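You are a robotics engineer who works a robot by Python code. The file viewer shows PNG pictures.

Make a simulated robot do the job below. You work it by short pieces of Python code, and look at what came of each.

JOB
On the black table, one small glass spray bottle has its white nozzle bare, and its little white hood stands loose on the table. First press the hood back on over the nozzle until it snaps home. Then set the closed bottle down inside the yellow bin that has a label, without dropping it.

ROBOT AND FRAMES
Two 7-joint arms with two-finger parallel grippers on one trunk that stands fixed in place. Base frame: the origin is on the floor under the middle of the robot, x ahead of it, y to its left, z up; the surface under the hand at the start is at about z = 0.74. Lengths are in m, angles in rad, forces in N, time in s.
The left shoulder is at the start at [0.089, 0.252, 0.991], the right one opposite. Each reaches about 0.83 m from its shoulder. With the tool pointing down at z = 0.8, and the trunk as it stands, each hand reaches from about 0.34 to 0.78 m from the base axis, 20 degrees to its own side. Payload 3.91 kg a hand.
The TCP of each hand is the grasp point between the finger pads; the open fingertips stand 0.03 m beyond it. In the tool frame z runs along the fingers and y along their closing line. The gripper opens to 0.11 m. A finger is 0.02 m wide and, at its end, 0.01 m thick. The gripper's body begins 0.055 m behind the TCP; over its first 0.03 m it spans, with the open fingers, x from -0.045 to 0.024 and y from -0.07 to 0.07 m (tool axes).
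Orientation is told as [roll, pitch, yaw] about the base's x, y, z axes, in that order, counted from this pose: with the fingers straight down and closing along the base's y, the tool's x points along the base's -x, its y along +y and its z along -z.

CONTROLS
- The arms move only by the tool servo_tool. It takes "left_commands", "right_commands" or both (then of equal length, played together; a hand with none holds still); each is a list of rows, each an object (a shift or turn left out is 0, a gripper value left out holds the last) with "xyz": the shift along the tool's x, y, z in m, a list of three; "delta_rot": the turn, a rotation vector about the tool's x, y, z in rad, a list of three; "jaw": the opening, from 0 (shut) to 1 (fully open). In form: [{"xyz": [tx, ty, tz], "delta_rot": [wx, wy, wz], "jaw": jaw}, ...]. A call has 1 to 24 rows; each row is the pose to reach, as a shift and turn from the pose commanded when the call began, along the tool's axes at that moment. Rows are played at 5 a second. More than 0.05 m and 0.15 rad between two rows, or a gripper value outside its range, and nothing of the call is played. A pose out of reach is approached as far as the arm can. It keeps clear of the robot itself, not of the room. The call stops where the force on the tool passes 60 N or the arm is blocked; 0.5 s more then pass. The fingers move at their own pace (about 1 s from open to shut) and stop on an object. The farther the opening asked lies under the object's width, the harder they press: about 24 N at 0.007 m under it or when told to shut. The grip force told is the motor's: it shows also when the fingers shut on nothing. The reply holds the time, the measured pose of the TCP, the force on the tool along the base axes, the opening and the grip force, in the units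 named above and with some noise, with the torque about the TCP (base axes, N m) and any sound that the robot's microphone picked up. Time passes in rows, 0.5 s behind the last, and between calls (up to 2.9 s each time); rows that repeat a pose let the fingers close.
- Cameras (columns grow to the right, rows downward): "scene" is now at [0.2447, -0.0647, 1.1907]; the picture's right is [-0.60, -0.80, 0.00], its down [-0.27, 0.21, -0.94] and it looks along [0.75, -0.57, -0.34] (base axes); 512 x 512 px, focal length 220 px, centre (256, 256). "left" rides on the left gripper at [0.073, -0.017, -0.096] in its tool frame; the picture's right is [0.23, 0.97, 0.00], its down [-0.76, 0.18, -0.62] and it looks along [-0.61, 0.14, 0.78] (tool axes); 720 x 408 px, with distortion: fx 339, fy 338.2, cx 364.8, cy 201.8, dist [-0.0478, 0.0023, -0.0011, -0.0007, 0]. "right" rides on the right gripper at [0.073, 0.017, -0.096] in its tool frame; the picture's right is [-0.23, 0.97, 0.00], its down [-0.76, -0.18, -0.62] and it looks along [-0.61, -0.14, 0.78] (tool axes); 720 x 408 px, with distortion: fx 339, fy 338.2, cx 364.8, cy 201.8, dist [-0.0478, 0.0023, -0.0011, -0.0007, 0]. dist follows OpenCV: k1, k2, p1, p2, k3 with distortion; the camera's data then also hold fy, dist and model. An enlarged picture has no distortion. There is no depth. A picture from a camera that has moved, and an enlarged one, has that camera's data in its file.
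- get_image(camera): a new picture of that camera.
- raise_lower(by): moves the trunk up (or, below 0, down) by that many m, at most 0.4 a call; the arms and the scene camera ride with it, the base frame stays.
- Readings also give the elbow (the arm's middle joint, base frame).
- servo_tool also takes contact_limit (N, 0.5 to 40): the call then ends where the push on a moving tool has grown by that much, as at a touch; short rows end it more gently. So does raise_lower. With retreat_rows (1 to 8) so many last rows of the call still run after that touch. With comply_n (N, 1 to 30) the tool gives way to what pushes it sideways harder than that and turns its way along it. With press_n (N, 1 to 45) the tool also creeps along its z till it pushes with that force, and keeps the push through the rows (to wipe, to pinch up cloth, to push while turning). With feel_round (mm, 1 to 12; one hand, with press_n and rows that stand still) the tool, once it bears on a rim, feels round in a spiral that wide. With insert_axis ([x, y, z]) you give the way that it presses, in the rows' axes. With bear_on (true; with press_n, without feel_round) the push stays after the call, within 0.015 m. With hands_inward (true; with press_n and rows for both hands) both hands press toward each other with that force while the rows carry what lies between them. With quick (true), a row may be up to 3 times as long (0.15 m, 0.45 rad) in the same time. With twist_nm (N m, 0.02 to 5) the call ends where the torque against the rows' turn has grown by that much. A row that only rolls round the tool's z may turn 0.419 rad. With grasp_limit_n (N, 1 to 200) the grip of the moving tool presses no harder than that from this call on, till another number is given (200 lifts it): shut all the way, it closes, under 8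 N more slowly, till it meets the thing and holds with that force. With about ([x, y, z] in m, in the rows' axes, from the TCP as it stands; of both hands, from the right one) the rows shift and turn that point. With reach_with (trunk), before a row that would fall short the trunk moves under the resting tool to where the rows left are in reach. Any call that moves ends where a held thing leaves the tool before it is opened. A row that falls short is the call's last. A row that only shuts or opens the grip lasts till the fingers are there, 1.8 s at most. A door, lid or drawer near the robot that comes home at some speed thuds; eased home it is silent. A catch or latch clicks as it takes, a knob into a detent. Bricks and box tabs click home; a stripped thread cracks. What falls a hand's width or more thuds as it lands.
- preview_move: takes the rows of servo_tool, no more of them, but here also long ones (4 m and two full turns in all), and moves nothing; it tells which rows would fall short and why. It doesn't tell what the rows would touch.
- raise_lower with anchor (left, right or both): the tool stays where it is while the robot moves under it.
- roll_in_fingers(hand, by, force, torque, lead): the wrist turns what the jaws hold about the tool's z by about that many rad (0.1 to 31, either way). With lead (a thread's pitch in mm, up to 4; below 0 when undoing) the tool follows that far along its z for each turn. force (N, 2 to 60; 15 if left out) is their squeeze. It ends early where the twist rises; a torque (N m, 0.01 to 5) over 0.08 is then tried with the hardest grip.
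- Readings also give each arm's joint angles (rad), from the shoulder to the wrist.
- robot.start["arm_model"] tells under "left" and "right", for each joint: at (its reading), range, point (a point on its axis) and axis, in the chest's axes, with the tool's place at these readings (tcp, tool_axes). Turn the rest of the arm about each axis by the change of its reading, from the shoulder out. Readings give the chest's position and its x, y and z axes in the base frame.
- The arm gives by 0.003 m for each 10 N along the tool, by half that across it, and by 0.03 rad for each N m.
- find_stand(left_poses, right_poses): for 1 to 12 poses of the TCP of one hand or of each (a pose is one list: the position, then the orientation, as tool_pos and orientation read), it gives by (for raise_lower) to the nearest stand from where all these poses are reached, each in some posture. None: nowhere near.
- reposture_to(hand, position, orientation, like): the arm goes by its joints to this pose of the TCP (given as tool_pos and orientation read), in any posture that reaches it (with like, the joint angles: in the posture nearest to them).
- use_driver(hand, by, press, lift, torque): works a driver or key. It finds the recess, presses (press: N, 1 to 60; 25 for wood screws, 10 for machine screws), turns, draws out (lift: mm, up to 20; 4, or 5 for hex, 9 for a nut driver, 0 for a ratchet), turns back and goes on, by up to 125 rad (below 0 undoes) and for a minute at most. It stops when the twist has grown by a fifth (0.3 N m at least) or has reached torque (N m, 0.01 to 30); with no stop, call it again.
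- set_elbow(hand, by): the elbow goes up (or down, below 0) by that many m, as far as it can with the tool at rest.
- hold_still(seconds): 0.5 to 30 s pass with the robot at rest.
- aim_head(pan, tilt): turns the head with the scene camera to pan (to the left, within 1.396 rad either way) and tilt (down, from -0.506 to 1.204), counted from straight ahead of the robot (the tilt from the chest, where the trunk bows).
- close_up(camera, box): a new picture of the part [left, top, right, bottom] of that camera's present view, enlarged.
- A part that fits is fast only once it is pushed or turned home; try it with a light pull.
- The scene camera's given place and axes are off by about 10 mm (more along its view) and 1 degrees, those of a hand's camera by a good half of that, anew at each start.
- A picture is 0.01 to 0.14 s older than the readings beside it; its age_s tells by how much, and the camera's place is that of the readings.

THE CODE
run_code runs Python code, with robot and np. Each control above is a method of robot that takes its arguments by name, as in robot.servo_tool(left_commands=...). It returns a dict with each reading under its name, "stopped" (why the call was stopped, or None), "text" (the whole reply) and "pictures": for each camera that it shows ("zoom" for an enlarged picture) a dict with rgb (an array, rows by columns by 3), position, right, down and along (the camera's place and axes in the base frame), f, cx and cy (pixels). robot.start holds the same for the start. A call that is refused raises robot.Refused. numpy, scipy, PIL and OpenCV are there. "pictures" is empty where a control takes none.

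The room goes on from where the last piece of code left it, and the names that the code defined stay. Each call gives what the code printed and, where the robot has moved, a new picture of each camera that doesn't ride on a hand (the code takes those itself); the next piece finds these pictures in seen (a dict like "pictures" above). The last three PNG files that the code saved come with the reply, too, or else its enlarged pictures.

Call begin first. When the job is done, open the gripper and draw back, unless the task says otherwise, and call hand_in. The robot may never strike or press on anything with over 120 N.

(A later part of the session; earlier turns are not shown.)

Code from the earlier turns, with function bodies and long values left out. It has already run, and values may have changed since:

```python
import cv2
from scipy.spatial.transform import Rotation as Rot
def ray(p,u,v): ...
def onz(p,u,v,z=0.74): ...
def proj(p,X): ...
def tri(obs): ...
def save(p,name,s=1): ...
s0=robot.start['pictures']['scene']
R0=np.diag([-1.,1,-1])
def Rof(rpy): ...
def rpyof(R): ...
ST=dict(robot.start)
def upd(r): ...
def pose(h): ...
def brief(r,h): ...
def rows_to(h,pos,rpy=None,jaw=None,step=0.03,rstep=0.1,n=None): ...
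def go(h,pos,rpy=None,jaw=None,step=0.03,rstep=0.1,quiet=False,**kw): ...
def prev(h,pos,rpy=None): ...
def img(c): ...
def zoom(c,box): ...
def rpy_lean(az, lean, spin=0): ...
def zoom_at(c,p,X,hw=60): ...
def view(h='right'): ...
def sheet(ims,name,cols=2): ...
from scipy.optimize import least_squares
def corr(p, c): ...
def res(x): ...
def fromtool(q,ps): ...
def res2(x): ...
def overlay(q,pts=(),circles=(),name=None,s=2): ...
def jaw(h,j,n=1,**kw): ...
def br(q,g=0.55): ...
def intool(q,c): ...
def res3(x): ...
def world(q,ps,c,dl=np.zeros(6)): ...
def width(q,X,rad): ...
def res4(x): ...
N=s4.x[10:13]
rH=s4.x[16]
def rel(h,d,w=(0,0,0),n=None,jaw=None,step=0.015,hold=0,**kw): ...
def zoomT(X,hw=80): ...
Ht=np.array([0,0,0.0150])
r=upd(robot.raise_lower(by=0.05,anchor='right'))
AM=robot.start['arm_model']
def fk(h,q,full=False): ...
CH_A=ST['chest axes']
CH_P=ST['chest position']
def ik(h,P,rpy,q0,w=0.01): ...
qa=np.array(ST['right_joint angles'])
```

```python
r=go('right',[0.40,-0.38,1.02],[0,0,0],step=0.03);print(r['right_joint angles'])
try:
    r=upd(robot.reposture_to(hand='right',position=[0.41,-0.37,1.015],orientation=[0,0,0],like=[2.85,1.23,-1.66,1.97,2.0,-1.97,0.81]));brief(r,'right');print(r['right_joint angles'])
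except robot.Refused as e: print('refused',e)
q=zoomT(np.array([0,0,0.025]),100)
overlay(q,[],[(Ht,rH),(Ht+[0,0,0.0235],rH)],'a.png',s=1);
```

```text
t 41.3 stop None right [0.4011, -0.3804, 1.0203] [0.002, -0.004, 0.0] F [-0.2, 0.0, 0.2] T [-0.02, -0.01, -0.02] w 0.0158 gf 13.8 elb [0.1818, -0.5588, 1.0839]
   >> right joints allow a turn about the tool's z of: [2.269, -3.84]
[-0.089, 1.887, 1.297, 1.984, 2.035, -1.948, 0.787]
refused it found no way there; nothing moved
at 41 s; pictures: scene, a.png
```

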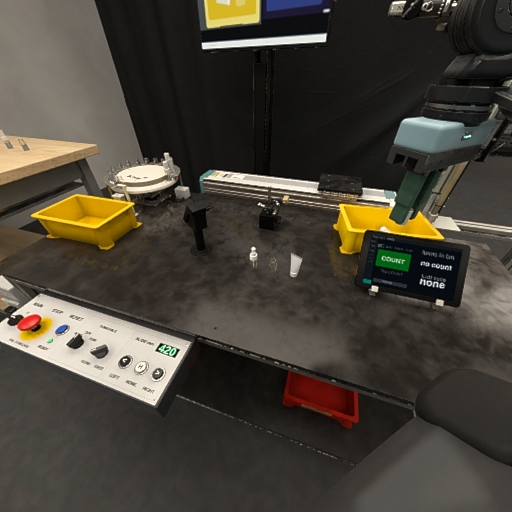

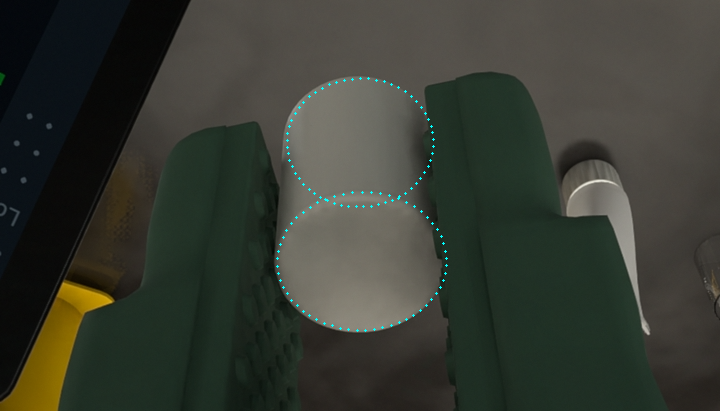

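```python
qa=np.array(ST['right_joint angles']);CH_A=ST['chest axes'];CH_P=ST['chest position']
cands=[]
for P in ([0.43,-0.36,0.98],[0.48,-0.33,0.97],[0.54,-0.30,0.97]):
  for q0 in ([2.7,1.1,-1.6,1.9,2.0,-1.9,0.8],[2.4,1.0,-1.5,1.9,1.8,-1.9,0.8]):
    q2,e2=ik('right',P,[0,0,0],np.array(q0))
    print(P,q2,round(e2,3));cands.append((P,q2))
    for t in np.linspace(0,1,7)[1:-1]:
        p,R,pts=fk('right',qa+(q2-qa)*t,True);print('   ',p,R[:,2],pts[3])
r=upd(robot.aim_head(pan=-0.0,tilt=0.1))
sA=img('scene');save(sA,'a.png',2)
r=upd(robot.aim_head(pan=-1.35,tilt=0.1))
sB=img('scene');save(sB,'b.png',2)
```

```text
[0.43, -0.36, 0.98] [ 2.7148  1.2148 -1.6028  1.9871  1.927  -1.9011  0.8294] 0.0
    [ 0.3784 -0.43    1.0142] [ 0.022   0.0289 -0.9993] [ 0.1315 -0.5728  1.0718]
    [ 0.3675 -0.4538  0.9903] [ 0.0317  0.1238 -0.9918] [ 0.1084 -0.5819  1.0364]
    [ 0.3764 -0.4453  0.9644] [ 0.0255  0.2182 -0.9756] [ 0.1192 -0.584   1.0009]
    [ 0.3982 -0.4134  0.9527] [ 0.0013  0.2469 -0.9691] [ 0.1551 -0.579   0.9877]
    [ 0.4189 -0.3775  0.9593] [-0.016   0.1723 -0.9849] [ 0.1951 -0.5678  1.0087]
[0.43, -0.36, 0.98] [ 2.5348  1.21   -1.388   1.9871  1.8964 -1.9651  0.8536] 0.0
    [ 0.3783 -0.4301  1.0151] [ 0.021   0.0217 -0.9995] [ 0.1332 -0.5728  1.0711]
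    [ 0.3663 -0.4555  0.9929] [ 0.0287  0.1055 -0.994 ] [ 0.1101 -0.5818  1.0365]
    [ 0.373  -0.4507  0.9675] [ 0.023   0.1931 -0.9809] [ 0.1189 -0.5841  1.0004]
    [ 0.3937 -0.4222  0.9545] [ 0.0017  0.2249 -0.9744] [ 0.1532 -0.5793  0.9831]
    [ 0.4158 -0.3855  0.9597] [-0.0149  0.1618 -0.9867] [ 0.1956 -0.5681  0.9974]
[0.48, -0.33, 0.97] [ 2.6615  1.0607 -1.6334  1.852   1.8847 -1.8294  0.8254] 0.0
    [ 0.3827 -0.4365  1.0081] [ 0.0259  0.066  -0.9975] [ 0.1301 -0.575   1.0633]
    [ 0.3795 -0.4598  0.9758] [ 0.0389  0.1951 -0.98  ] [ 0.1126 -0.5835  1.0191]
    [ 0.4    -0.4427  0.9441] [ 0.0252  0.3084 -0.9509] [ 0.1352 -0.5822  0.9794]
    [ 0.4333 -0.3972  0.9323] [-0.0145  0.3319 -0.9432] [ 0.185  -0.5708  0.9701]
    [ 0.4622 -0.3496  0.9427] [-0.0366  0.2254 -0.9736] [ 0.2357 -0.5514  1.0032]
[0.48, -0.33, 0.97] [ 2.4973  1.0572 -1.4235  1.852   1.8335 -1.9122  0.8511] 0.0
    [ 0.3823 -0.4376  1.0096] [ 0.0256  0.0542 -0.9982] [ 0.1315 -0.575   1.0628]
    [ 0.3772 -0.464   0.979 ] [ 0.0367  0.1692 -0.9849] [ 0.1132 -0.5835  1.0192]
    [ 0.3951 -0.4522  0.9471] [ 0.025   0.2755 -0.961 ] [ 0.1331 -0.5824  0.978 ]
    [ 0.4279 -0.4109  0.9334] [-0.0101  0.3043 -0.9525] [ 0.1811 -0.5714  0.9631]
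    [ 0.4592 -0.3615  0.9427] [-0.0325  0.2124 -0.9766] [ 0.2351 -0.552   0.9879]
[0.54, -0.3, 0.97] [ 2.62    0.8734 -1.652   1.6252  1.8534 -1.7926  0.7725] 0.0
    [ 0.3872 -0.4469  1.0032] [ 0.0317  0.1133 -0.9931] [ 0.1279 -0.5774  1.0531]
    [ 0.3923 -0.4721  0.9612] [ 0.0486  0.2843 -0.9575] [ 0.1168 -0.5843  0.9982]
    [ 0.4268 -0.446   0.9224] [ 0.0215  0.4193 -0.9076] [ 0.1533 -0.5772  0.9534]
    [ 0.4744 -0.3844  0.9115] [-0.043   0.4347 -0.8996] [ 0.219  -0.5564  0.9488]
    [ 0.5134 -0.3228  0.9291] [-0.0713  0.289  -0.9547] [ 0.281  -0.5249  0.9961]
[0.54, -0.3, 0.97] [ 2.4805  0.8718 -1.4533  1.6251  1.7752 -1.8862  0.7965] 0.0
    [ 0.3866 -0.4491  1.0053] [ 0.0337  0.0966 -0.9947] [ 0.1289 -0.5773  1.053 ]
    [ 0.3891 -0.4789  0.965 ] [ 0.0501  0.2511 -0.9667] [ 0.1162 -0.5844  0.9984]
    [ 0.4208 -0.4596  0.9252] [ 0.0275  0.38   -0.9246] [ 0.1494 -0.5777  0.9514]
    [ 0.4688 -0.403   0.9116] [-0.0305  0.4034 -0.9145] [ 0.2135 -0.5574  0.9403]
    [ 0.5112 -0.3384  0.9287] [-0.0615  0.2744 -0.9597] [ 0.2793 -0.5259  0.9784]
at 45 s; pictures: scene, a.png, b.png
```

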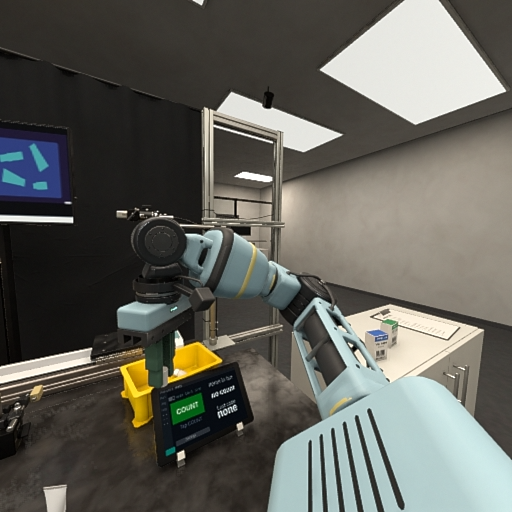

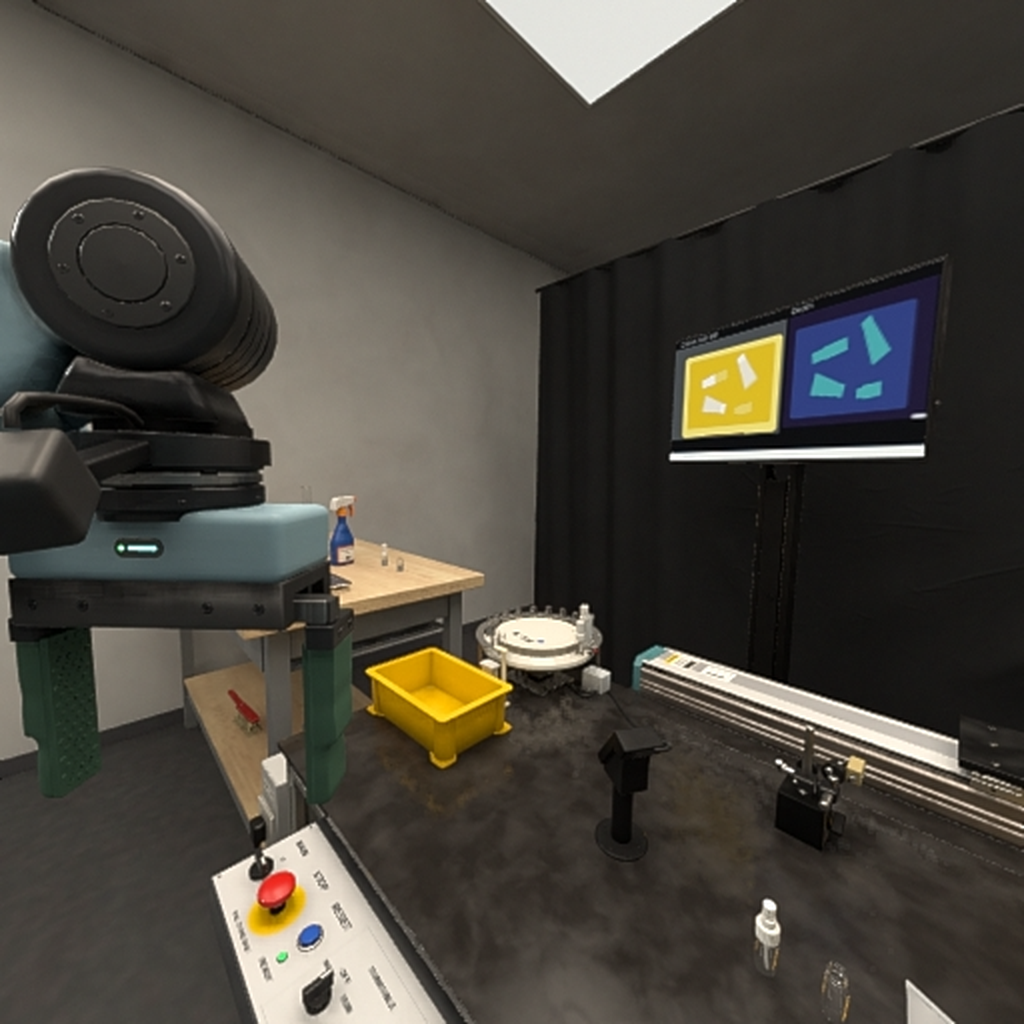

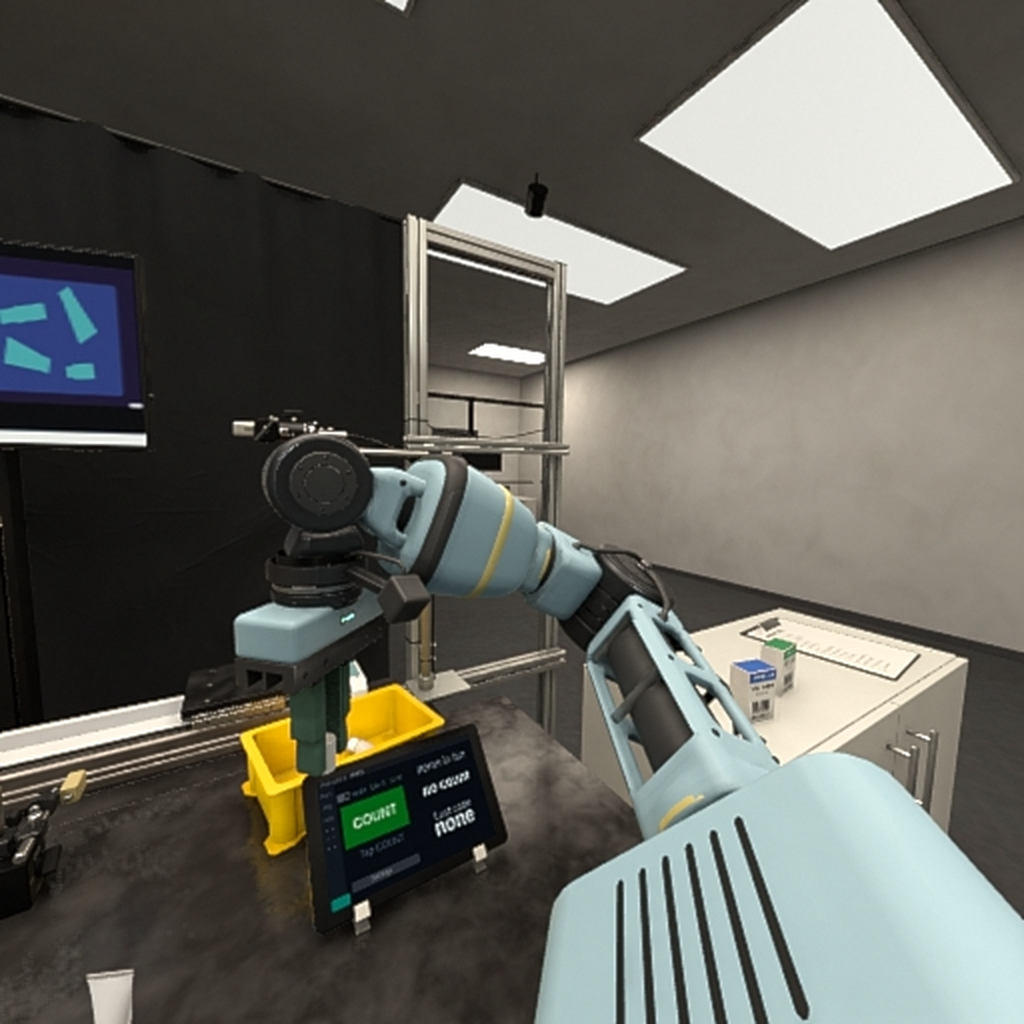

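```python
print(tri([(s0,311,151),(sB,116.5,214)]))
print(onz(sB,755/2,715/2,0.85),onz(sB,755/2,715/2,0.75))
r=upd(robot.aim_head(pan=-0.6,tilt=0.6))
for P,q2 in cands[:4]:
    try:
        r=upd(robot.reposture_to(hand='right',position=P,orientation=[0,0,0],like=q2.tolist()));brief(r,'right');print(r['right_joint angles']);break
    except robot.Refused as e: print(P,'refused',e)
q=zoomT(np.array([0,0,0.025]),100)
overlay(q,[],[(Ht,rH),(Ht+[0,0,0.0235],rH)],'a.png',s=1);
```

```text
(array([ 0.8218, -0.7484,  1.2799]), [array([-0.2, -1.7]), array([0.5, 1.7])])
[-0.0322 -0.7924  0.85  ] [-0.091  -0.9801  0.75  ]
[0.43, -0.36, 0.98] refused it found no way there; nothing moved
[0.43, -0.36, 0.98] refused it found no way there; nothing moved
[0.48, -0.33, 0.97] refused it found no way there; nothing moved
[0.48, -0.33, 0.97] refused it found no way there; nothing moved
at 46 s; pictures: scene, a.png
```

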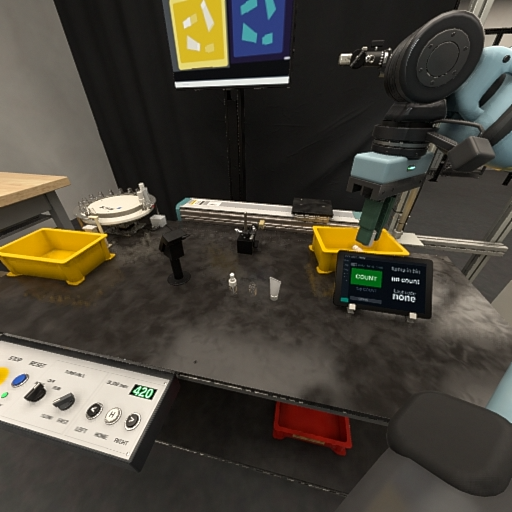

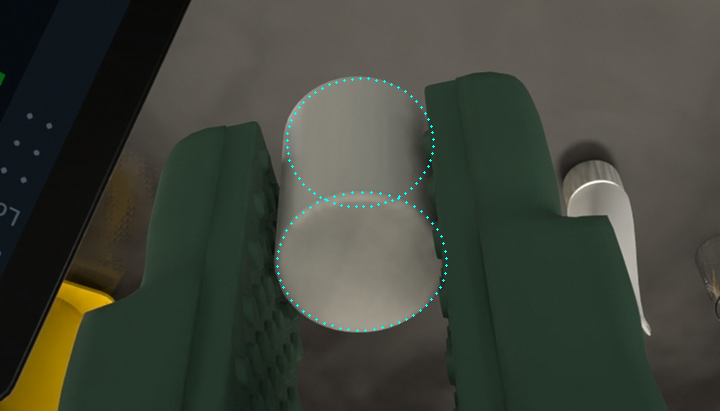

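```python
qa=np.array(ST['right_joint angles']);CH_A=ST['chest axes'];CH_P=ST['chest position']
print(qa)
legs=[]
for q1,q2 in ((0.5,1.70),(1.2,1.60),(1.9,1.5),(2.4,1.35)):
    # keep the tool vertical, solve the remaining joints for a tool near (0.36,-0.42,1.03)
    def f(x):
        q=np.r_[q1,q2,x];p,R=fk('right',q)
        return np.r_[(p-[0.37,-0.40,1.0])*[3,3,10],Rot.from_matrix(R.T@R0).as_rotvec()*3]
    lo,hi=np.array(AM['right']['range']).T
    s=least_squares(f,[1.2-q1,2,2,-1.85,0.8],bounds=(lo[2:]+0.1,hi[2:]-0.1))
    q=np.r_[q1,q2,s.x];p,R,pts=fk('right',q,True);print(q,p,rpyof(R),pts[3]);legs.append((q,p,rpyof(R)))
```

```text
[-0.089  1.888  1.297  1.983  2.035 -1.948  0.785]
[ 0.5     1.7     0.7162  2.18    2.0338 -1.9071  0.7558] [ 0.3485 -0.4006  0.9873] [ 0.0303 -0.0362 -0.0006] [ 0.1197 -0.5791  1.0498]
[ 1.2     1.6     0.0594  2.2795  2.0224 -1.9071  0.8034] [ 0.3307 -0.3929  0.9715] [ 0.0726 -0.0792 -0.0029] [ 0.1081 -0.5842  1.0167]
[ 1.9     1.5    -0.6363  2.2992  1.9986 -1.9071  0.892 ] [ 0.3416 -0.3711  0.9641] [ 0.1006 -0.0913 -0.0046] [ 0.1357 -0.5823  1.0015]
[ 2.4     1.35   -1.172   2.2077  1.9795 -1.9071  0.9573] [ 0.3758 -0.3472  0.9731] [ 0.0781 -0.0612 -0.0024] [ 0.1847 -0.5703  1.0218]
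at 46 s; pictures: none, as the robot has not moved
```

```python
legs=[]
for q1,q2 in ((0.5,1.70),(1.2,1.60),(1.9,1.5),(2.4,1.3)):
    def f(x):
        q=np.r_[q1,q2,x];p,R=fk('right',q)
        return np.r_[(p-[0.39,-0.37,1.02])*[5,5,20],Rot.from_matrix(R.T@R0).as_rotvec()*1]
    s=least_squares(f,[1.2-q1,2,2,-1.7,0.8],bounds=(lo[2:]+0.2,hi[2:]-0.2))
    q=np.r_[q1,q2,s.x];p,R,pts=fk('right',q,True);print(q,p,rpyof(R),pts[3],pts[5]);legs.append((q,p,rpyof(R)))
for q,p,o in legs:
    try:
        r=upd(robot.reposture_to(hand='right',position=p.tolist(),orientation=o.tolist(),like=q.tolist()));brief(r,'right');print(r['right_joint angles'])
        if r['stopped']:break
    except robot.Refused as e: print(p,'refused',e);break
```

```text
[ 0.5     1.7     0.8032  2.1374  2.0634 -1.8071  0.746 ] [ 0.3657 -0.3878  1.0184] [ 0.1452 -0.1814 -0.0133] [ 0.1182 -0.5788  1.0519] [ 0.3313 -0.4149  1.2034]
[ 1.2     1.6     0.1721  2.1784  2.0409 -1.8071  0.7386] [ 0.3567 -0.3939  1.0174] [ 0.2094 -0.2624 -0.0278] [ 0.106  -0.5841  1.0193] [ 0.3074 -0.4321  1.197 ]
[ 1.9     1.5    -0.5133  2.1635  2.0048 -1.8071  0.7899] [ 0.3744 -0.3797  1.0171] [ 0.2608 -0.284  -0.0375] [ 0.1333 -0.5825  1.0044] [ 0.3211 -0.4268  1.1934]
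[ 2.4     1.3    -1.0822  2.0712  1.9816 -1.8071  0.9017] [ 0.4155 -0.3359  1.0178] [ 0.2467 -0.1993 -0.0248] [ 0.1986 -0.5652  1.027 ] [ 0.3778 -0.3815  1.1985]
t 48.1 stop None right [0.3663, -0.3873, 1.0176] [0.149, -0.181, -0.017] F [0.1, -0.6, -0.1] T [-0.03, 0.01, -0.01] w 0.0158 gf 13.7 elb [0.1181, -0.5796, 1.0522]
[0.489, 1.691, 0.801, 2.145, 2.056, -1.801, 0.749]
t 50.4 stop None right [0.3571, -0.3941, 1.0179] [0.208, -0.265, -0.027] F [1.0, 0.1, -0.1] T [0.0, 0.01, 0.04] w 0.0158 gf 13.9 elb [0.0631, -0.5737, 1.0711]
[1.293, 1.813, -0.047, 2.18, 2.128, -1.611, 0.628]
t 52.3 stop None right [0.3748, -0.3789, 1.0183] [0.26, -0.285, -0.042] F [0.2, 0.4, 0.2] T [0.01, -0.05, -0.01] w 0.0158 gf 14.2 elb [0.1333, -0.5856, 0.9996]
[1.852, 1.492, -0.461, 2.166, 2.0, -1.815, 0.799]
t 54.0 stop None right [0.4157, -0.3361, 1.0188] [0.248, -0.201, -0.021] F [1.0, 0.0, -1.1] T [-0.01, -0.03, -0.02] w 0.0158 gf 13.6 elb [0.2008, -0.5662, 1.0262]
[2.265, 1.29, -0.956, 2.084, 1.955, -1.824, 0.909]
at 54 s; pictures: scene
```

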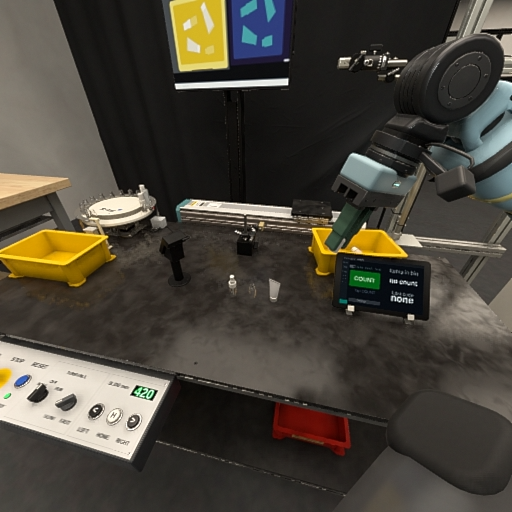

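```python
r=go('right',[0.55,-0.26,0.96],[0,0,0],step=0.025);print(r['right_joint angles'])
prev('right',[0.68,-0.248,0.872],[0,0,0])
r=go('right',[N[0],N[1],0.90],[0,0,0],step=0.02);print(r['right_joint angles'])
r=go('right',[N[0],N[1],0.872],[0,0,0],step=0.01);print(r['right_joint angles'])
r=upd(robot.hold_still(seconds=0.5));brief(r,'right')
q=zoomT(np.array([0,0,0.055]),130)
tp,R=pose('right');Nt=R.T@(N-tp);print(Nt)
overlay(q,[Nt],[(Ht,rH),(Ht+[0,0,0.0235],rH),(Nt,0.0053)],'a.png');
```

```text
t 55.9 stop None right [0.5502, -0.26, 0.9578] [-0.001, 0.0, -0.001] F [0.3, 0.1, 0.1] T [-0.04, 0.0, -0.01] w 0.0158 gf 14.5 elb [0.3368, -0.4652, 1.0615]
   >> right joints allow a turn about the tool's z of: [2.094, -3.84]
[2.44, 0.784, -1.47, 1.616, 1.761, -1.834, 0.869]
every row is in reach
t 57.5 stop None right [0.6474, -0.25, 0.901] [-0.001, -0.002, -0.001] F [0.2, 0.1, 0.8] T [-0.02, 0.0, 0.01] w 0.0158 gf 14.4 elb [0.3847, -0.4013, 1.0435]
   >> right joints allow a turn about the tool's z of: [2.269, -3.491]
[2.346, 0.553, -1.538, 1.166, 1.642, -1.724, 0.623]
t 58.4 stop None right [0.6466, -0.2466, 0.8727] [0.001, -0.002, -0.001] F [-0.4, 1.0, -0.4] T [0.02, 0.0, 0.03] w 0.0158 gf 13.6 elb [0.3868, -0.4048, 1.0307]
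   >> right joints allow a turn about the tool's z of: [2.269, -3.491]
[2.297, 0.565, -1.541, 1.199, 1.62, -1.679, 0.641]
t 58.9 stop None right [0.6464, -0.2465, 0.8728] [0.001, -0.002, -0.001] F [-0.3, -0.1, -0.4] T [0.02, -0.03, -0.01] w 0.0158 gf 14.1 elb [0.3868, -0.4048, 1.0307]
[-0.001  -0.0015  0.067 ]
at 59 s; pictures: scene, a.png
```

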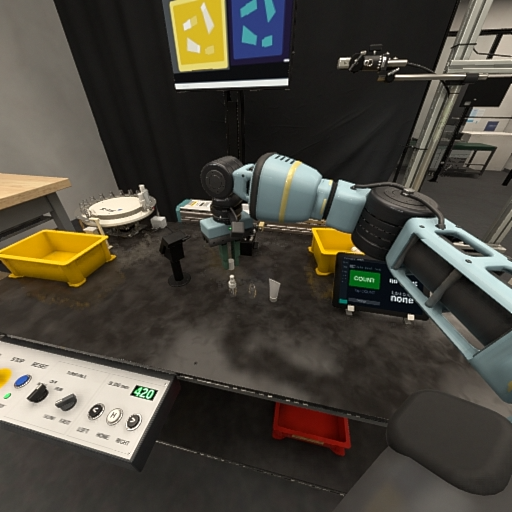

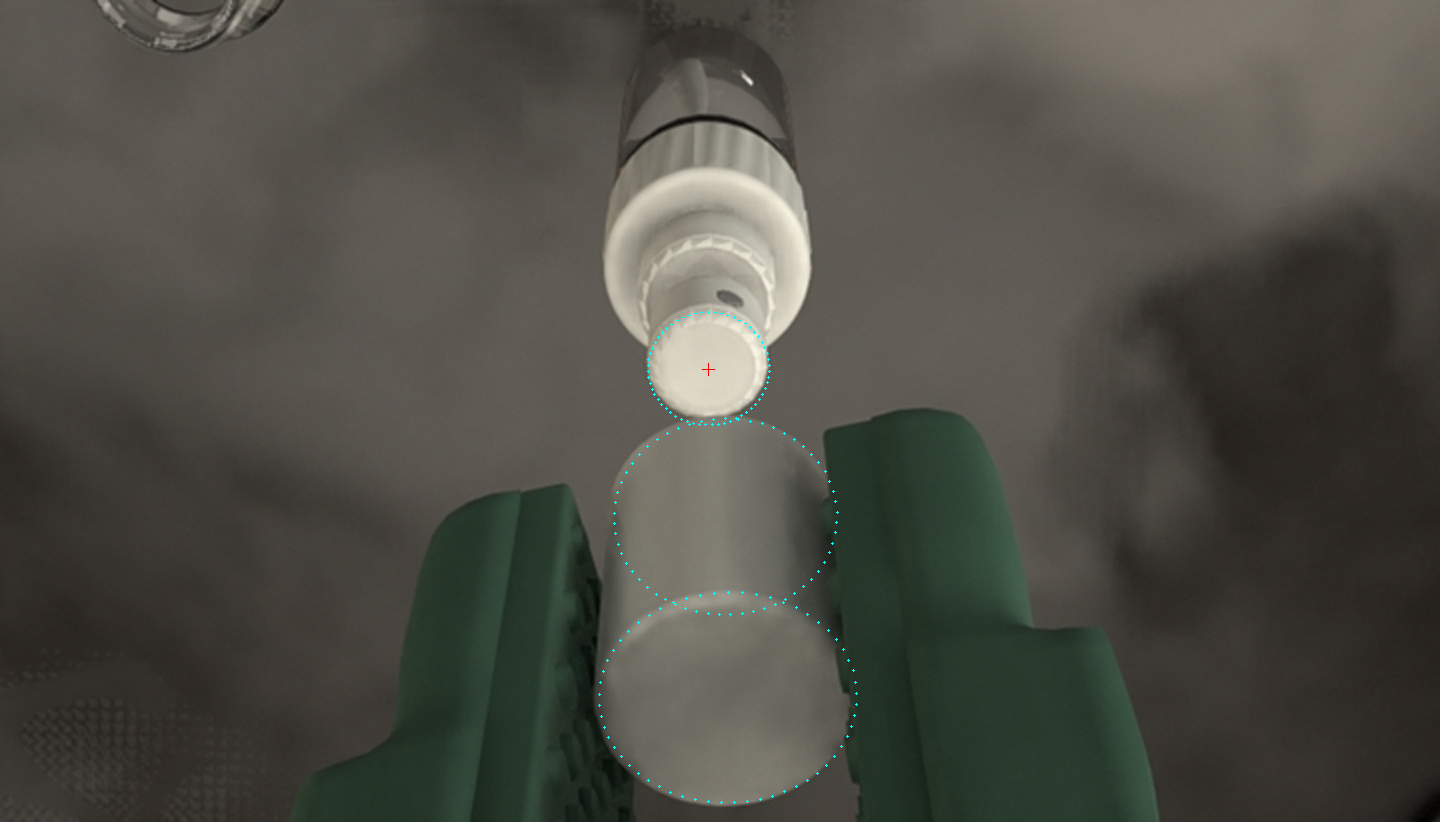

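```python
o=rpy_lean(-1.4,0.6)
prev('left',[0.62,-0.075,0.87],o)
r=go('left',[0.57,0.02,0.98],o,step=0.025,jaw=0.8);print(r['left_joint angles'])
r=go('left',[0.615,-0.07,0.875],o,step=0.015,contact_limit=8);print(r['left_joint angles'])
r=upd(robot.hold_still(seconds=0.5));brief(r,'right')
pl=img('left');save(pl,'b.png',1)
zl=zoom_at('left',pl,N+[0,0,0.0],100);save(zl,'a.png',2)
```

```text
every row is in reach
t 62.5 stop None left [0.5705, 0.0212, 0.9822] [-0.005, -0.602, -1.401] F [-0.1, 0.2, 0.2] T [0.0, 0.01, -0.01] w 0.0879 gf 0.0 elb [0.4026, 0.3675, 1.0174]
   >> left joints allow a turn about the tool's z of: [2.618, -3.316]
[2.206, 0.433, -1.169, 1.541, 1.74, -1.4, -0.271]
t 68.7 stop None left [0.6127, -0.0698, 0.8728] [0.002, -0.595, -1.401] F [-0.3, -0.1, 0.3] T [0.01, 0.0, -0.03] w 0.0879 gf 0.1 elb [0.4187, 0.2794, 0.9726]
   >> left joints allow a turn about the tool's z of: [2.618, -3.316]
[2.098, 0.178, -1.297, 1.265, 1.599, -1.222, -0.361]
t 69.2 stop None right [0.6468, -0.2464, 0.8725] [0.001, -0.002, -0.001] F [0.0, 0.3, -0.2] T [0.02, 0.05, 0.03] w 0.0158 gf 14.1 elb [0.3849, -0.4042, 1.0266]
at 69 s; pictures: scene, b.png, a.png
```

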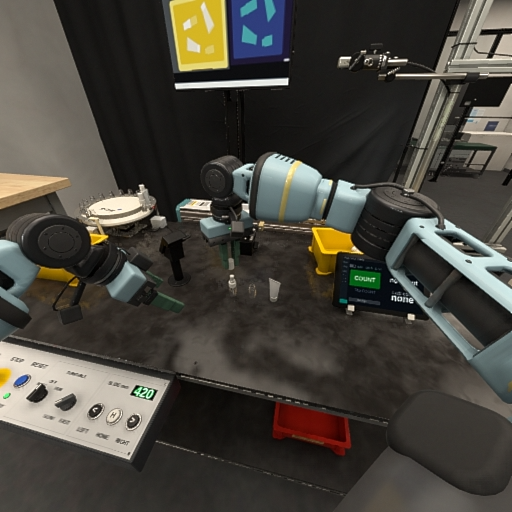

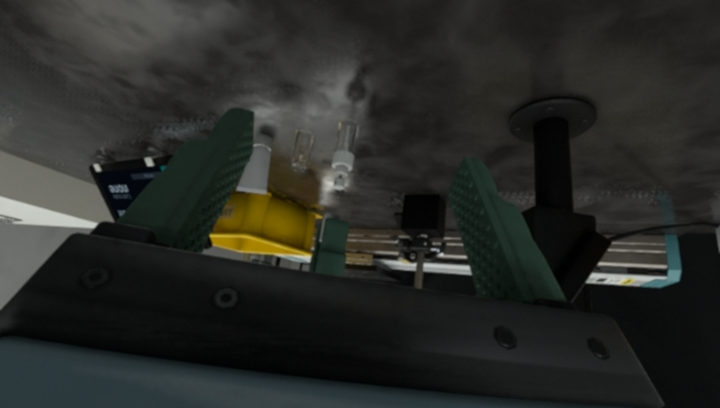

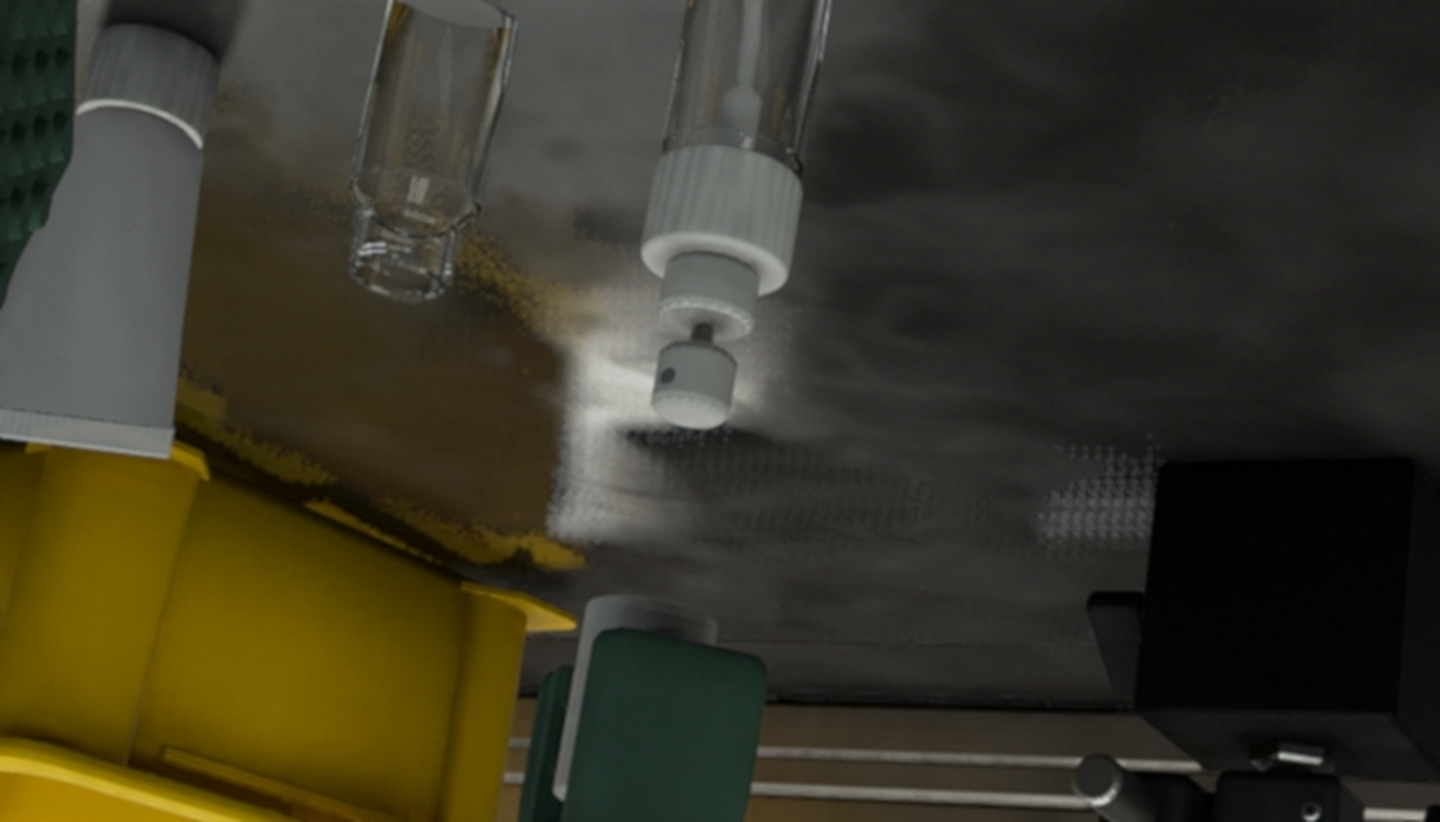

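```python
def upright(q,C,half=(0.022,0.035),mm=12):
    # resample the picture on a vertical plane through C facing the camera
    d=C-q['position'];d[2]=0;d/=np.linalg.norm(d);e=np.array([d[1],-d[0],0])
    xs=np.arange(-half[0]*1000*mm,half[0]*1000*mm)/mm/1000;zs=np.arange(half[1]*1000*mm,-half[1]*1000*mm,-1)/mm/1000
    P=C[None,None]+xs[None,:,None]*e+zs[:,None,None]*np.array([0,0,1.])-q['position']
    u=q['cx']+q['f']*(P@q['right'])/(P@q['along']);v=q['cy']+q['f']*(P@q['down'])/(P@q['along'])
    im=cv2.remap(np.array(q['rgb']).astype(np.uint8),u.astype(np.float32),v.astype(np.float32),cv2.INTER_CUBIC)
    im=(255*(im/255.)**0.7).astype(np.uint8)
    return im,e
def views(name='a.png'):
    pl=img('left');zl=zoom_at('left',pl,N+[-0.003,0,-0.005],80)
    A,e=upright(zl,NL-[0,0,0.005])
    q=zoomT(np.array([0,0,0.045]),110);tp,R=pose('right')
    qw=dict(q);qw['position']=tp+R@q['position']
    for k in('right','down','along'):qw[k]=R@q[k]
    B,e2=upright(qw,tp+R@[0,0,0.04])
    ps=img('scene');zs=zoom_at('scene',ps,N,42);Cc,e3=upright(zs,NS-[0,0,0.005])
    for im in (A,B,Cc): im[::6,im.shape[1]//2]=(255,0,0)
    sheet([A,B,Cc],name,3);print('e left',e,'e right',e2,'e scene',e3)
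    return A,B,Cc,q
o_,d_=ray(zl,691.5/2,409/2);NL=o_+d_*((N-o_)@d_);print(NL)
ps=img('scene');o_,d_=ray(ps,231.7,275.5);NS=o_+d_*((N-o_)@d_);print(NS)
r=rel('right',[-0.0003,-0.0012,0.022],hold=2,step=0.008)
A,B,Cc,q=views()
```

```text
[ 0.6434 -0.249   0.806 ]
[ 0.6431 -0.2551  0.8047]
t 70.3 stop None right [0.6474, -0.2471, 0.8498] [0.001, -0.002, -0.001] F [-0.5, 0.3, 0.3] T [0.0, -0.07, 0.0] w 0.0158 gf 14.3 elb [0.3821, -0.4067, 1.0179]
   >> right joints allow a turn about the tool's z of: [2.269, -3.491]
e left [-0.9731 -0.2305  0.    ] e right [-0.195  -0.9808  0.    ] e scene [-0.4417 -0.8972  0.    ]
at 70 s; pictures: scene, a.png
```

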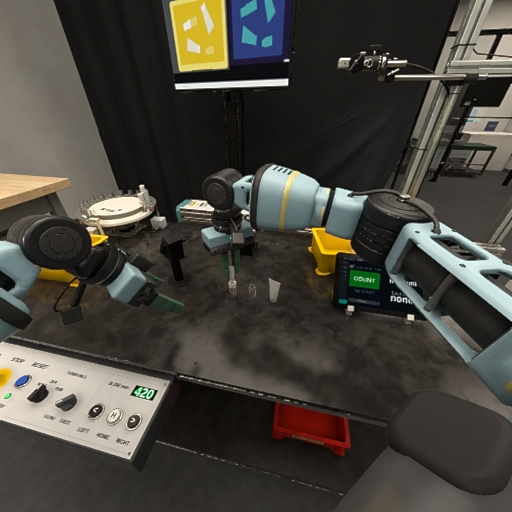

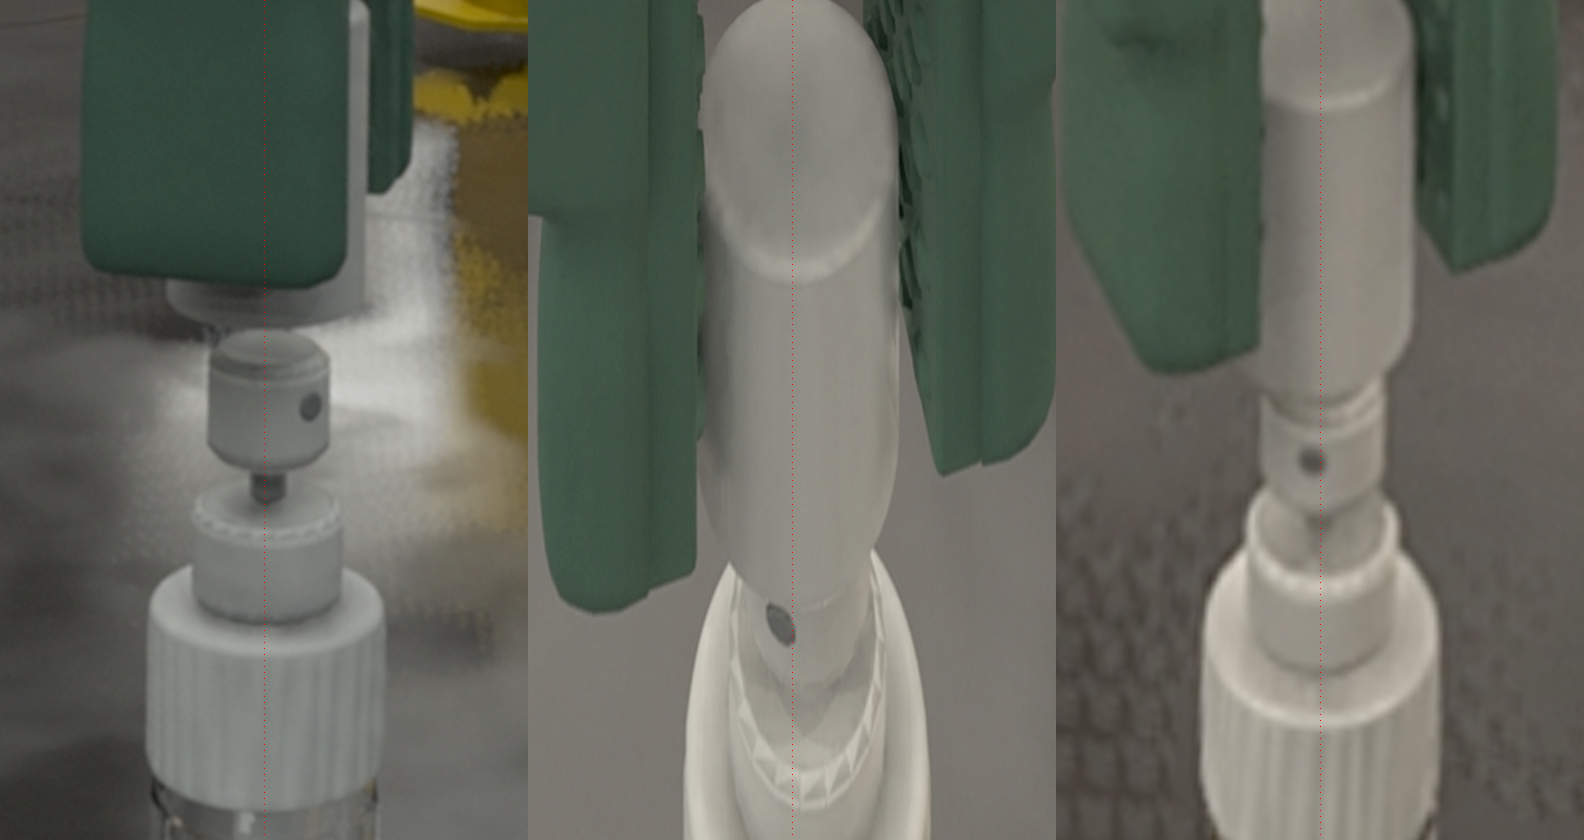

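```python
r=rel('right',[0.0,-0.0007,0.002],hold=2,step=0.008)
r=rel('right',[0.0,0,0.012],hold=2,step=0.002,contact_limit=2.5)
A,B,Cc,q=views()
```

```text
t 71.0 stop None right [0.6476, -0.2494, 0.8465] [0.001, -0.002, -0.001] F [-0.4, 0.2, 0.3] T [-0.01, 0.0, 0.0] w 0.0158 gf 14.4 elb [0.3853, -0.408, 1.0161]
   >> right joints allow a turn about the tool's z of: [2.269, -3.491]
t 72.8 stop None right [0.647, -0.2476, 0.8352] [0.001, -0.002, -0.001] F [0.3, -0.2, -0.2] T [-0.01, 0.02, 0.06] w 0.0158 gf 14.1 elb [0.3811, -0.4069, 1.0152]
   >> right joints allow a turn about the tool's z of: [2.269, -3.491]
e left [-0.9732 -0.2298  0.    ] e right [-0.195  -0.9808  0.    ] e scene [-0.4416 -0.8972  0.    ]
at 73 s; pictures: scene, a.png
```

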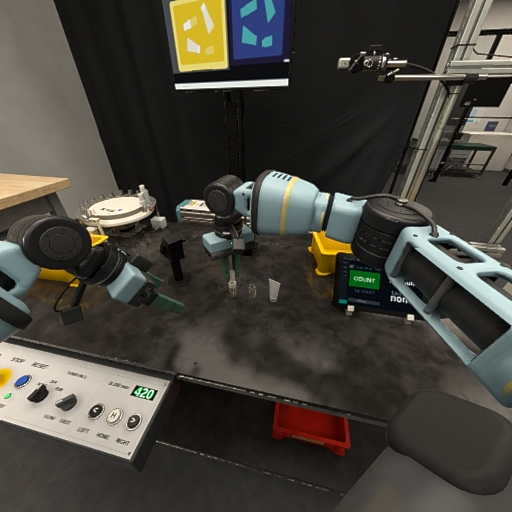

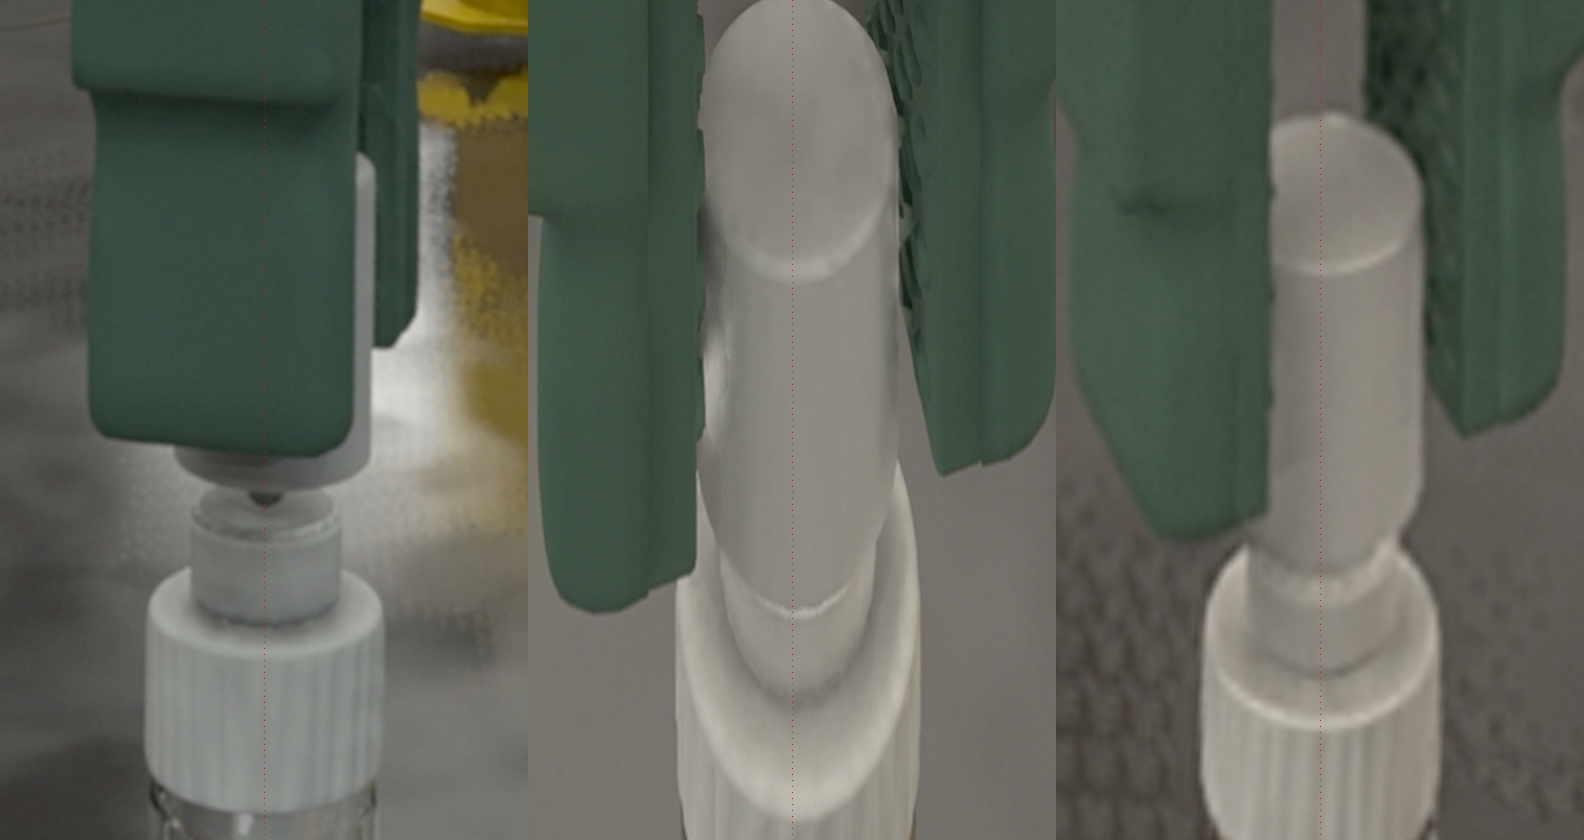

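```python
r=rel('right',[-0.0004,0.0001,0.002],hold=2,step=0.008)
r=rel('right',[0.0,0,0.012],hold=2,step=0.001,contact_limit=3)
r=upd(robot.hold_still(seconds=0.5));brief(r,'right');print(r['right_mean force'])
A,B,Cc,q=views()
```

```text
t 73.5 stop None right [0.6492, -0.2493, 0.8331] [0.001, -0.002, -0.001] F [-1.6, 0.0, -0.1] T [0.01, 0.0, 0.03] w 0.0158 gf 14.7 elb [0.3852, -0.4059, 1.0107]
   >> right joints allow a turn about the tool's z of: [2.269, -3.491]
t 76.7 stop stopped in row 13 (right hand): the force on the tool changed by as much as was asked; the commanded pose now lies on the row's line, as far along as the tool got right [0.6479, -0.2471, 0.8244] [0.001, -0.002, -0.001] F [0.9, -0.5, -0.3] T [-0.03, 0.01, 0.02] w 0.0158 gf 14.1 elb [0.3861, -0.4071, 1.0074]
   >> right joints allow a turn about the tool's z of: [2.269, -3.491]
   >> heard: snap
   >> stopped in row 13 (right hand): the force on the tool changed by as much as was asked; the commanded pose now lies on the row's line, as far along as the tool got
t 77.2 stop None right [0.6479, -0.2471, 0.8244] [0.001, -0.002, -0.001] F [-0.4, -0.4, 1.1] T [-0.03, 0.01, 0.0] w 0.0158 gf 14.6 elb [0.3861, -0.4071, 1.0074]
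[-0.43, -0.32, 0.44]
e left [-0.9732 -0.2298  0.    ] e right [-0.195  -0.9808  0.    ] e scene [-0.4415 -0.8972  0.    ]
at 77 s; pictures: scene, a.png
```

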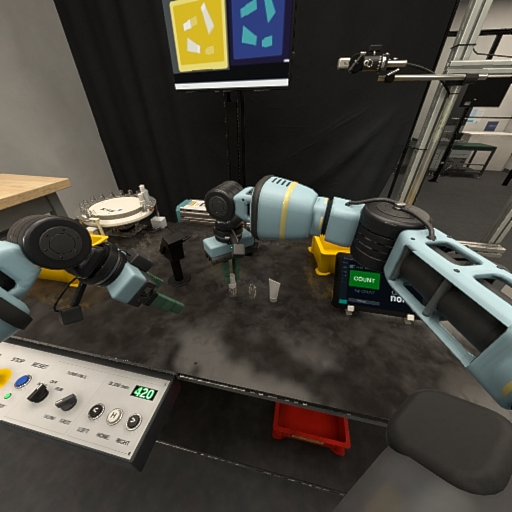

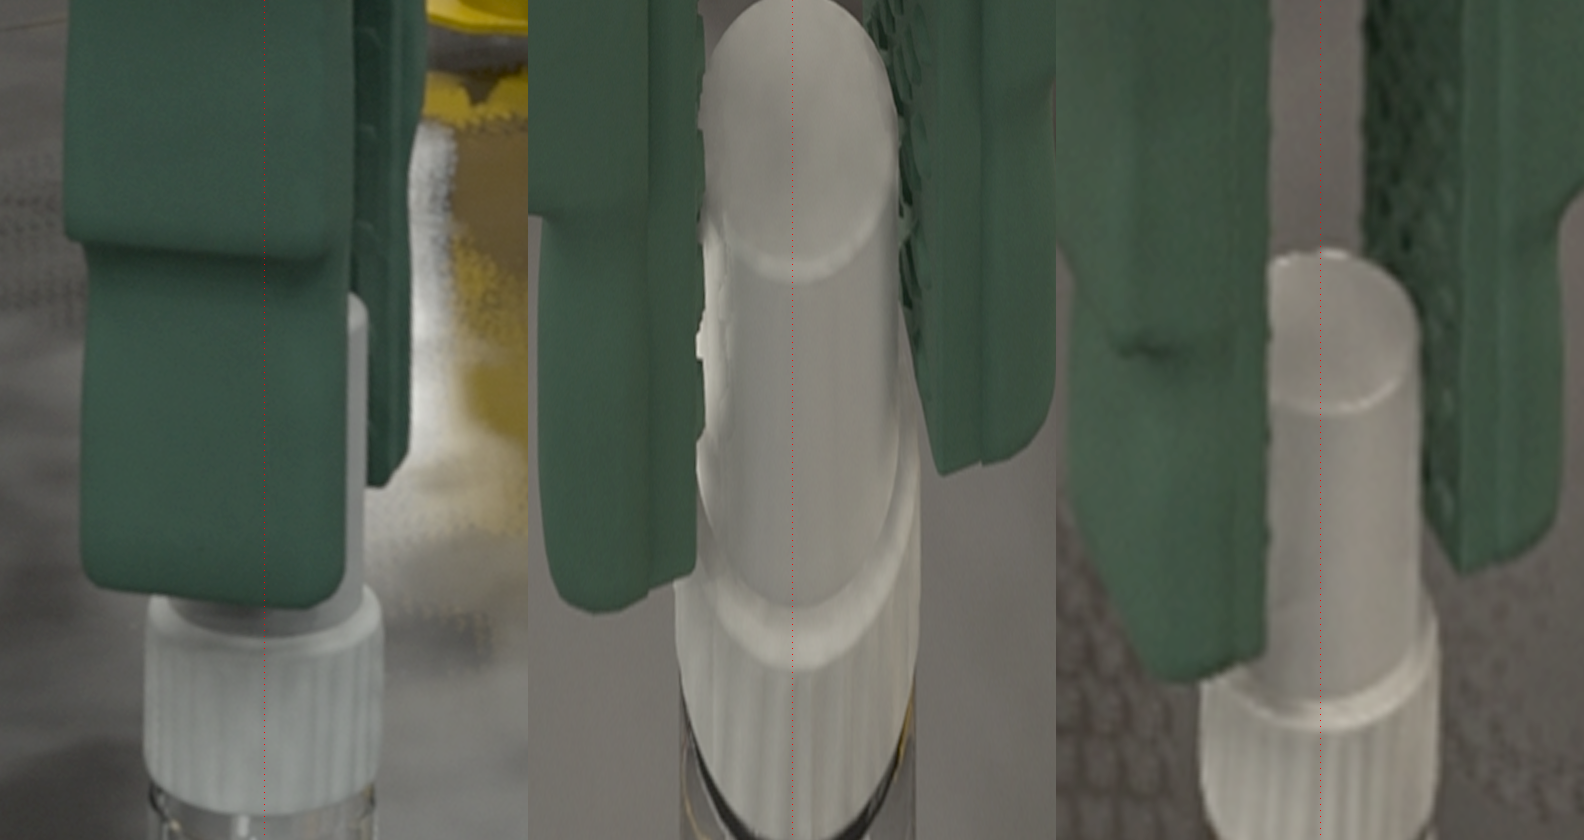

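```python
r=rel('right',[0.0,0,0.003],hold=2,step=0.0005,contact_limit=7)
r=upd(robot.hold_still(seconds=0.5));print(r['right_mean force'])
A1,B1,C1,q=views()
r=rel('right',[0.0,0,-0.007],hold=2,step=0.002)
r=upd(robot.hold_still(seconds=0.5));print(r['right_mean force'])
A2,B2,C2,q=views()
sheet([A1,A2,C2],'a.png',3)
```

```text
t 78.9 stop None right [0.6478, -0.2469, 0.8241] [0.002, 0.0, -0.001] F [0.6, 0.0, 5.9] T [-0.04, 0.01, -0.02] w 0.0158 gf 14.0 elb [0.3861, -0.4071, 1.0074]
   >> right joints allow a turn about the tool's z of: [2.269, -3.491]
[-0.18, -0.4, 5.74]
e left [-0.9729 -0.231   0.    ] e right [-0.194 -0.981  0.   ] e scene [-0.4415 -0.8972  0.    ]
t 80.7 stop None right [0.6481, -0.2487, 0.8275] [0.002, 0.001, -0.001] F [0.2, 0.9, 0.3] T [0.02, -0.01, 0.0] w 0.0158 gf 13.7 elb [0.3818, -0.4069, 1.0076]
   >> right joints allow a turn about the tool's z of: [2.269, -3.491]
[-0.16, 0.08, -0.07]
e left [-0.9732 -0.2298  0.    ] e right [-0.1943 -0.9809  0.    ] e scene [-0.4416 -0.8972  0.    ]
at 81 s; pictures: scene, a.png
```

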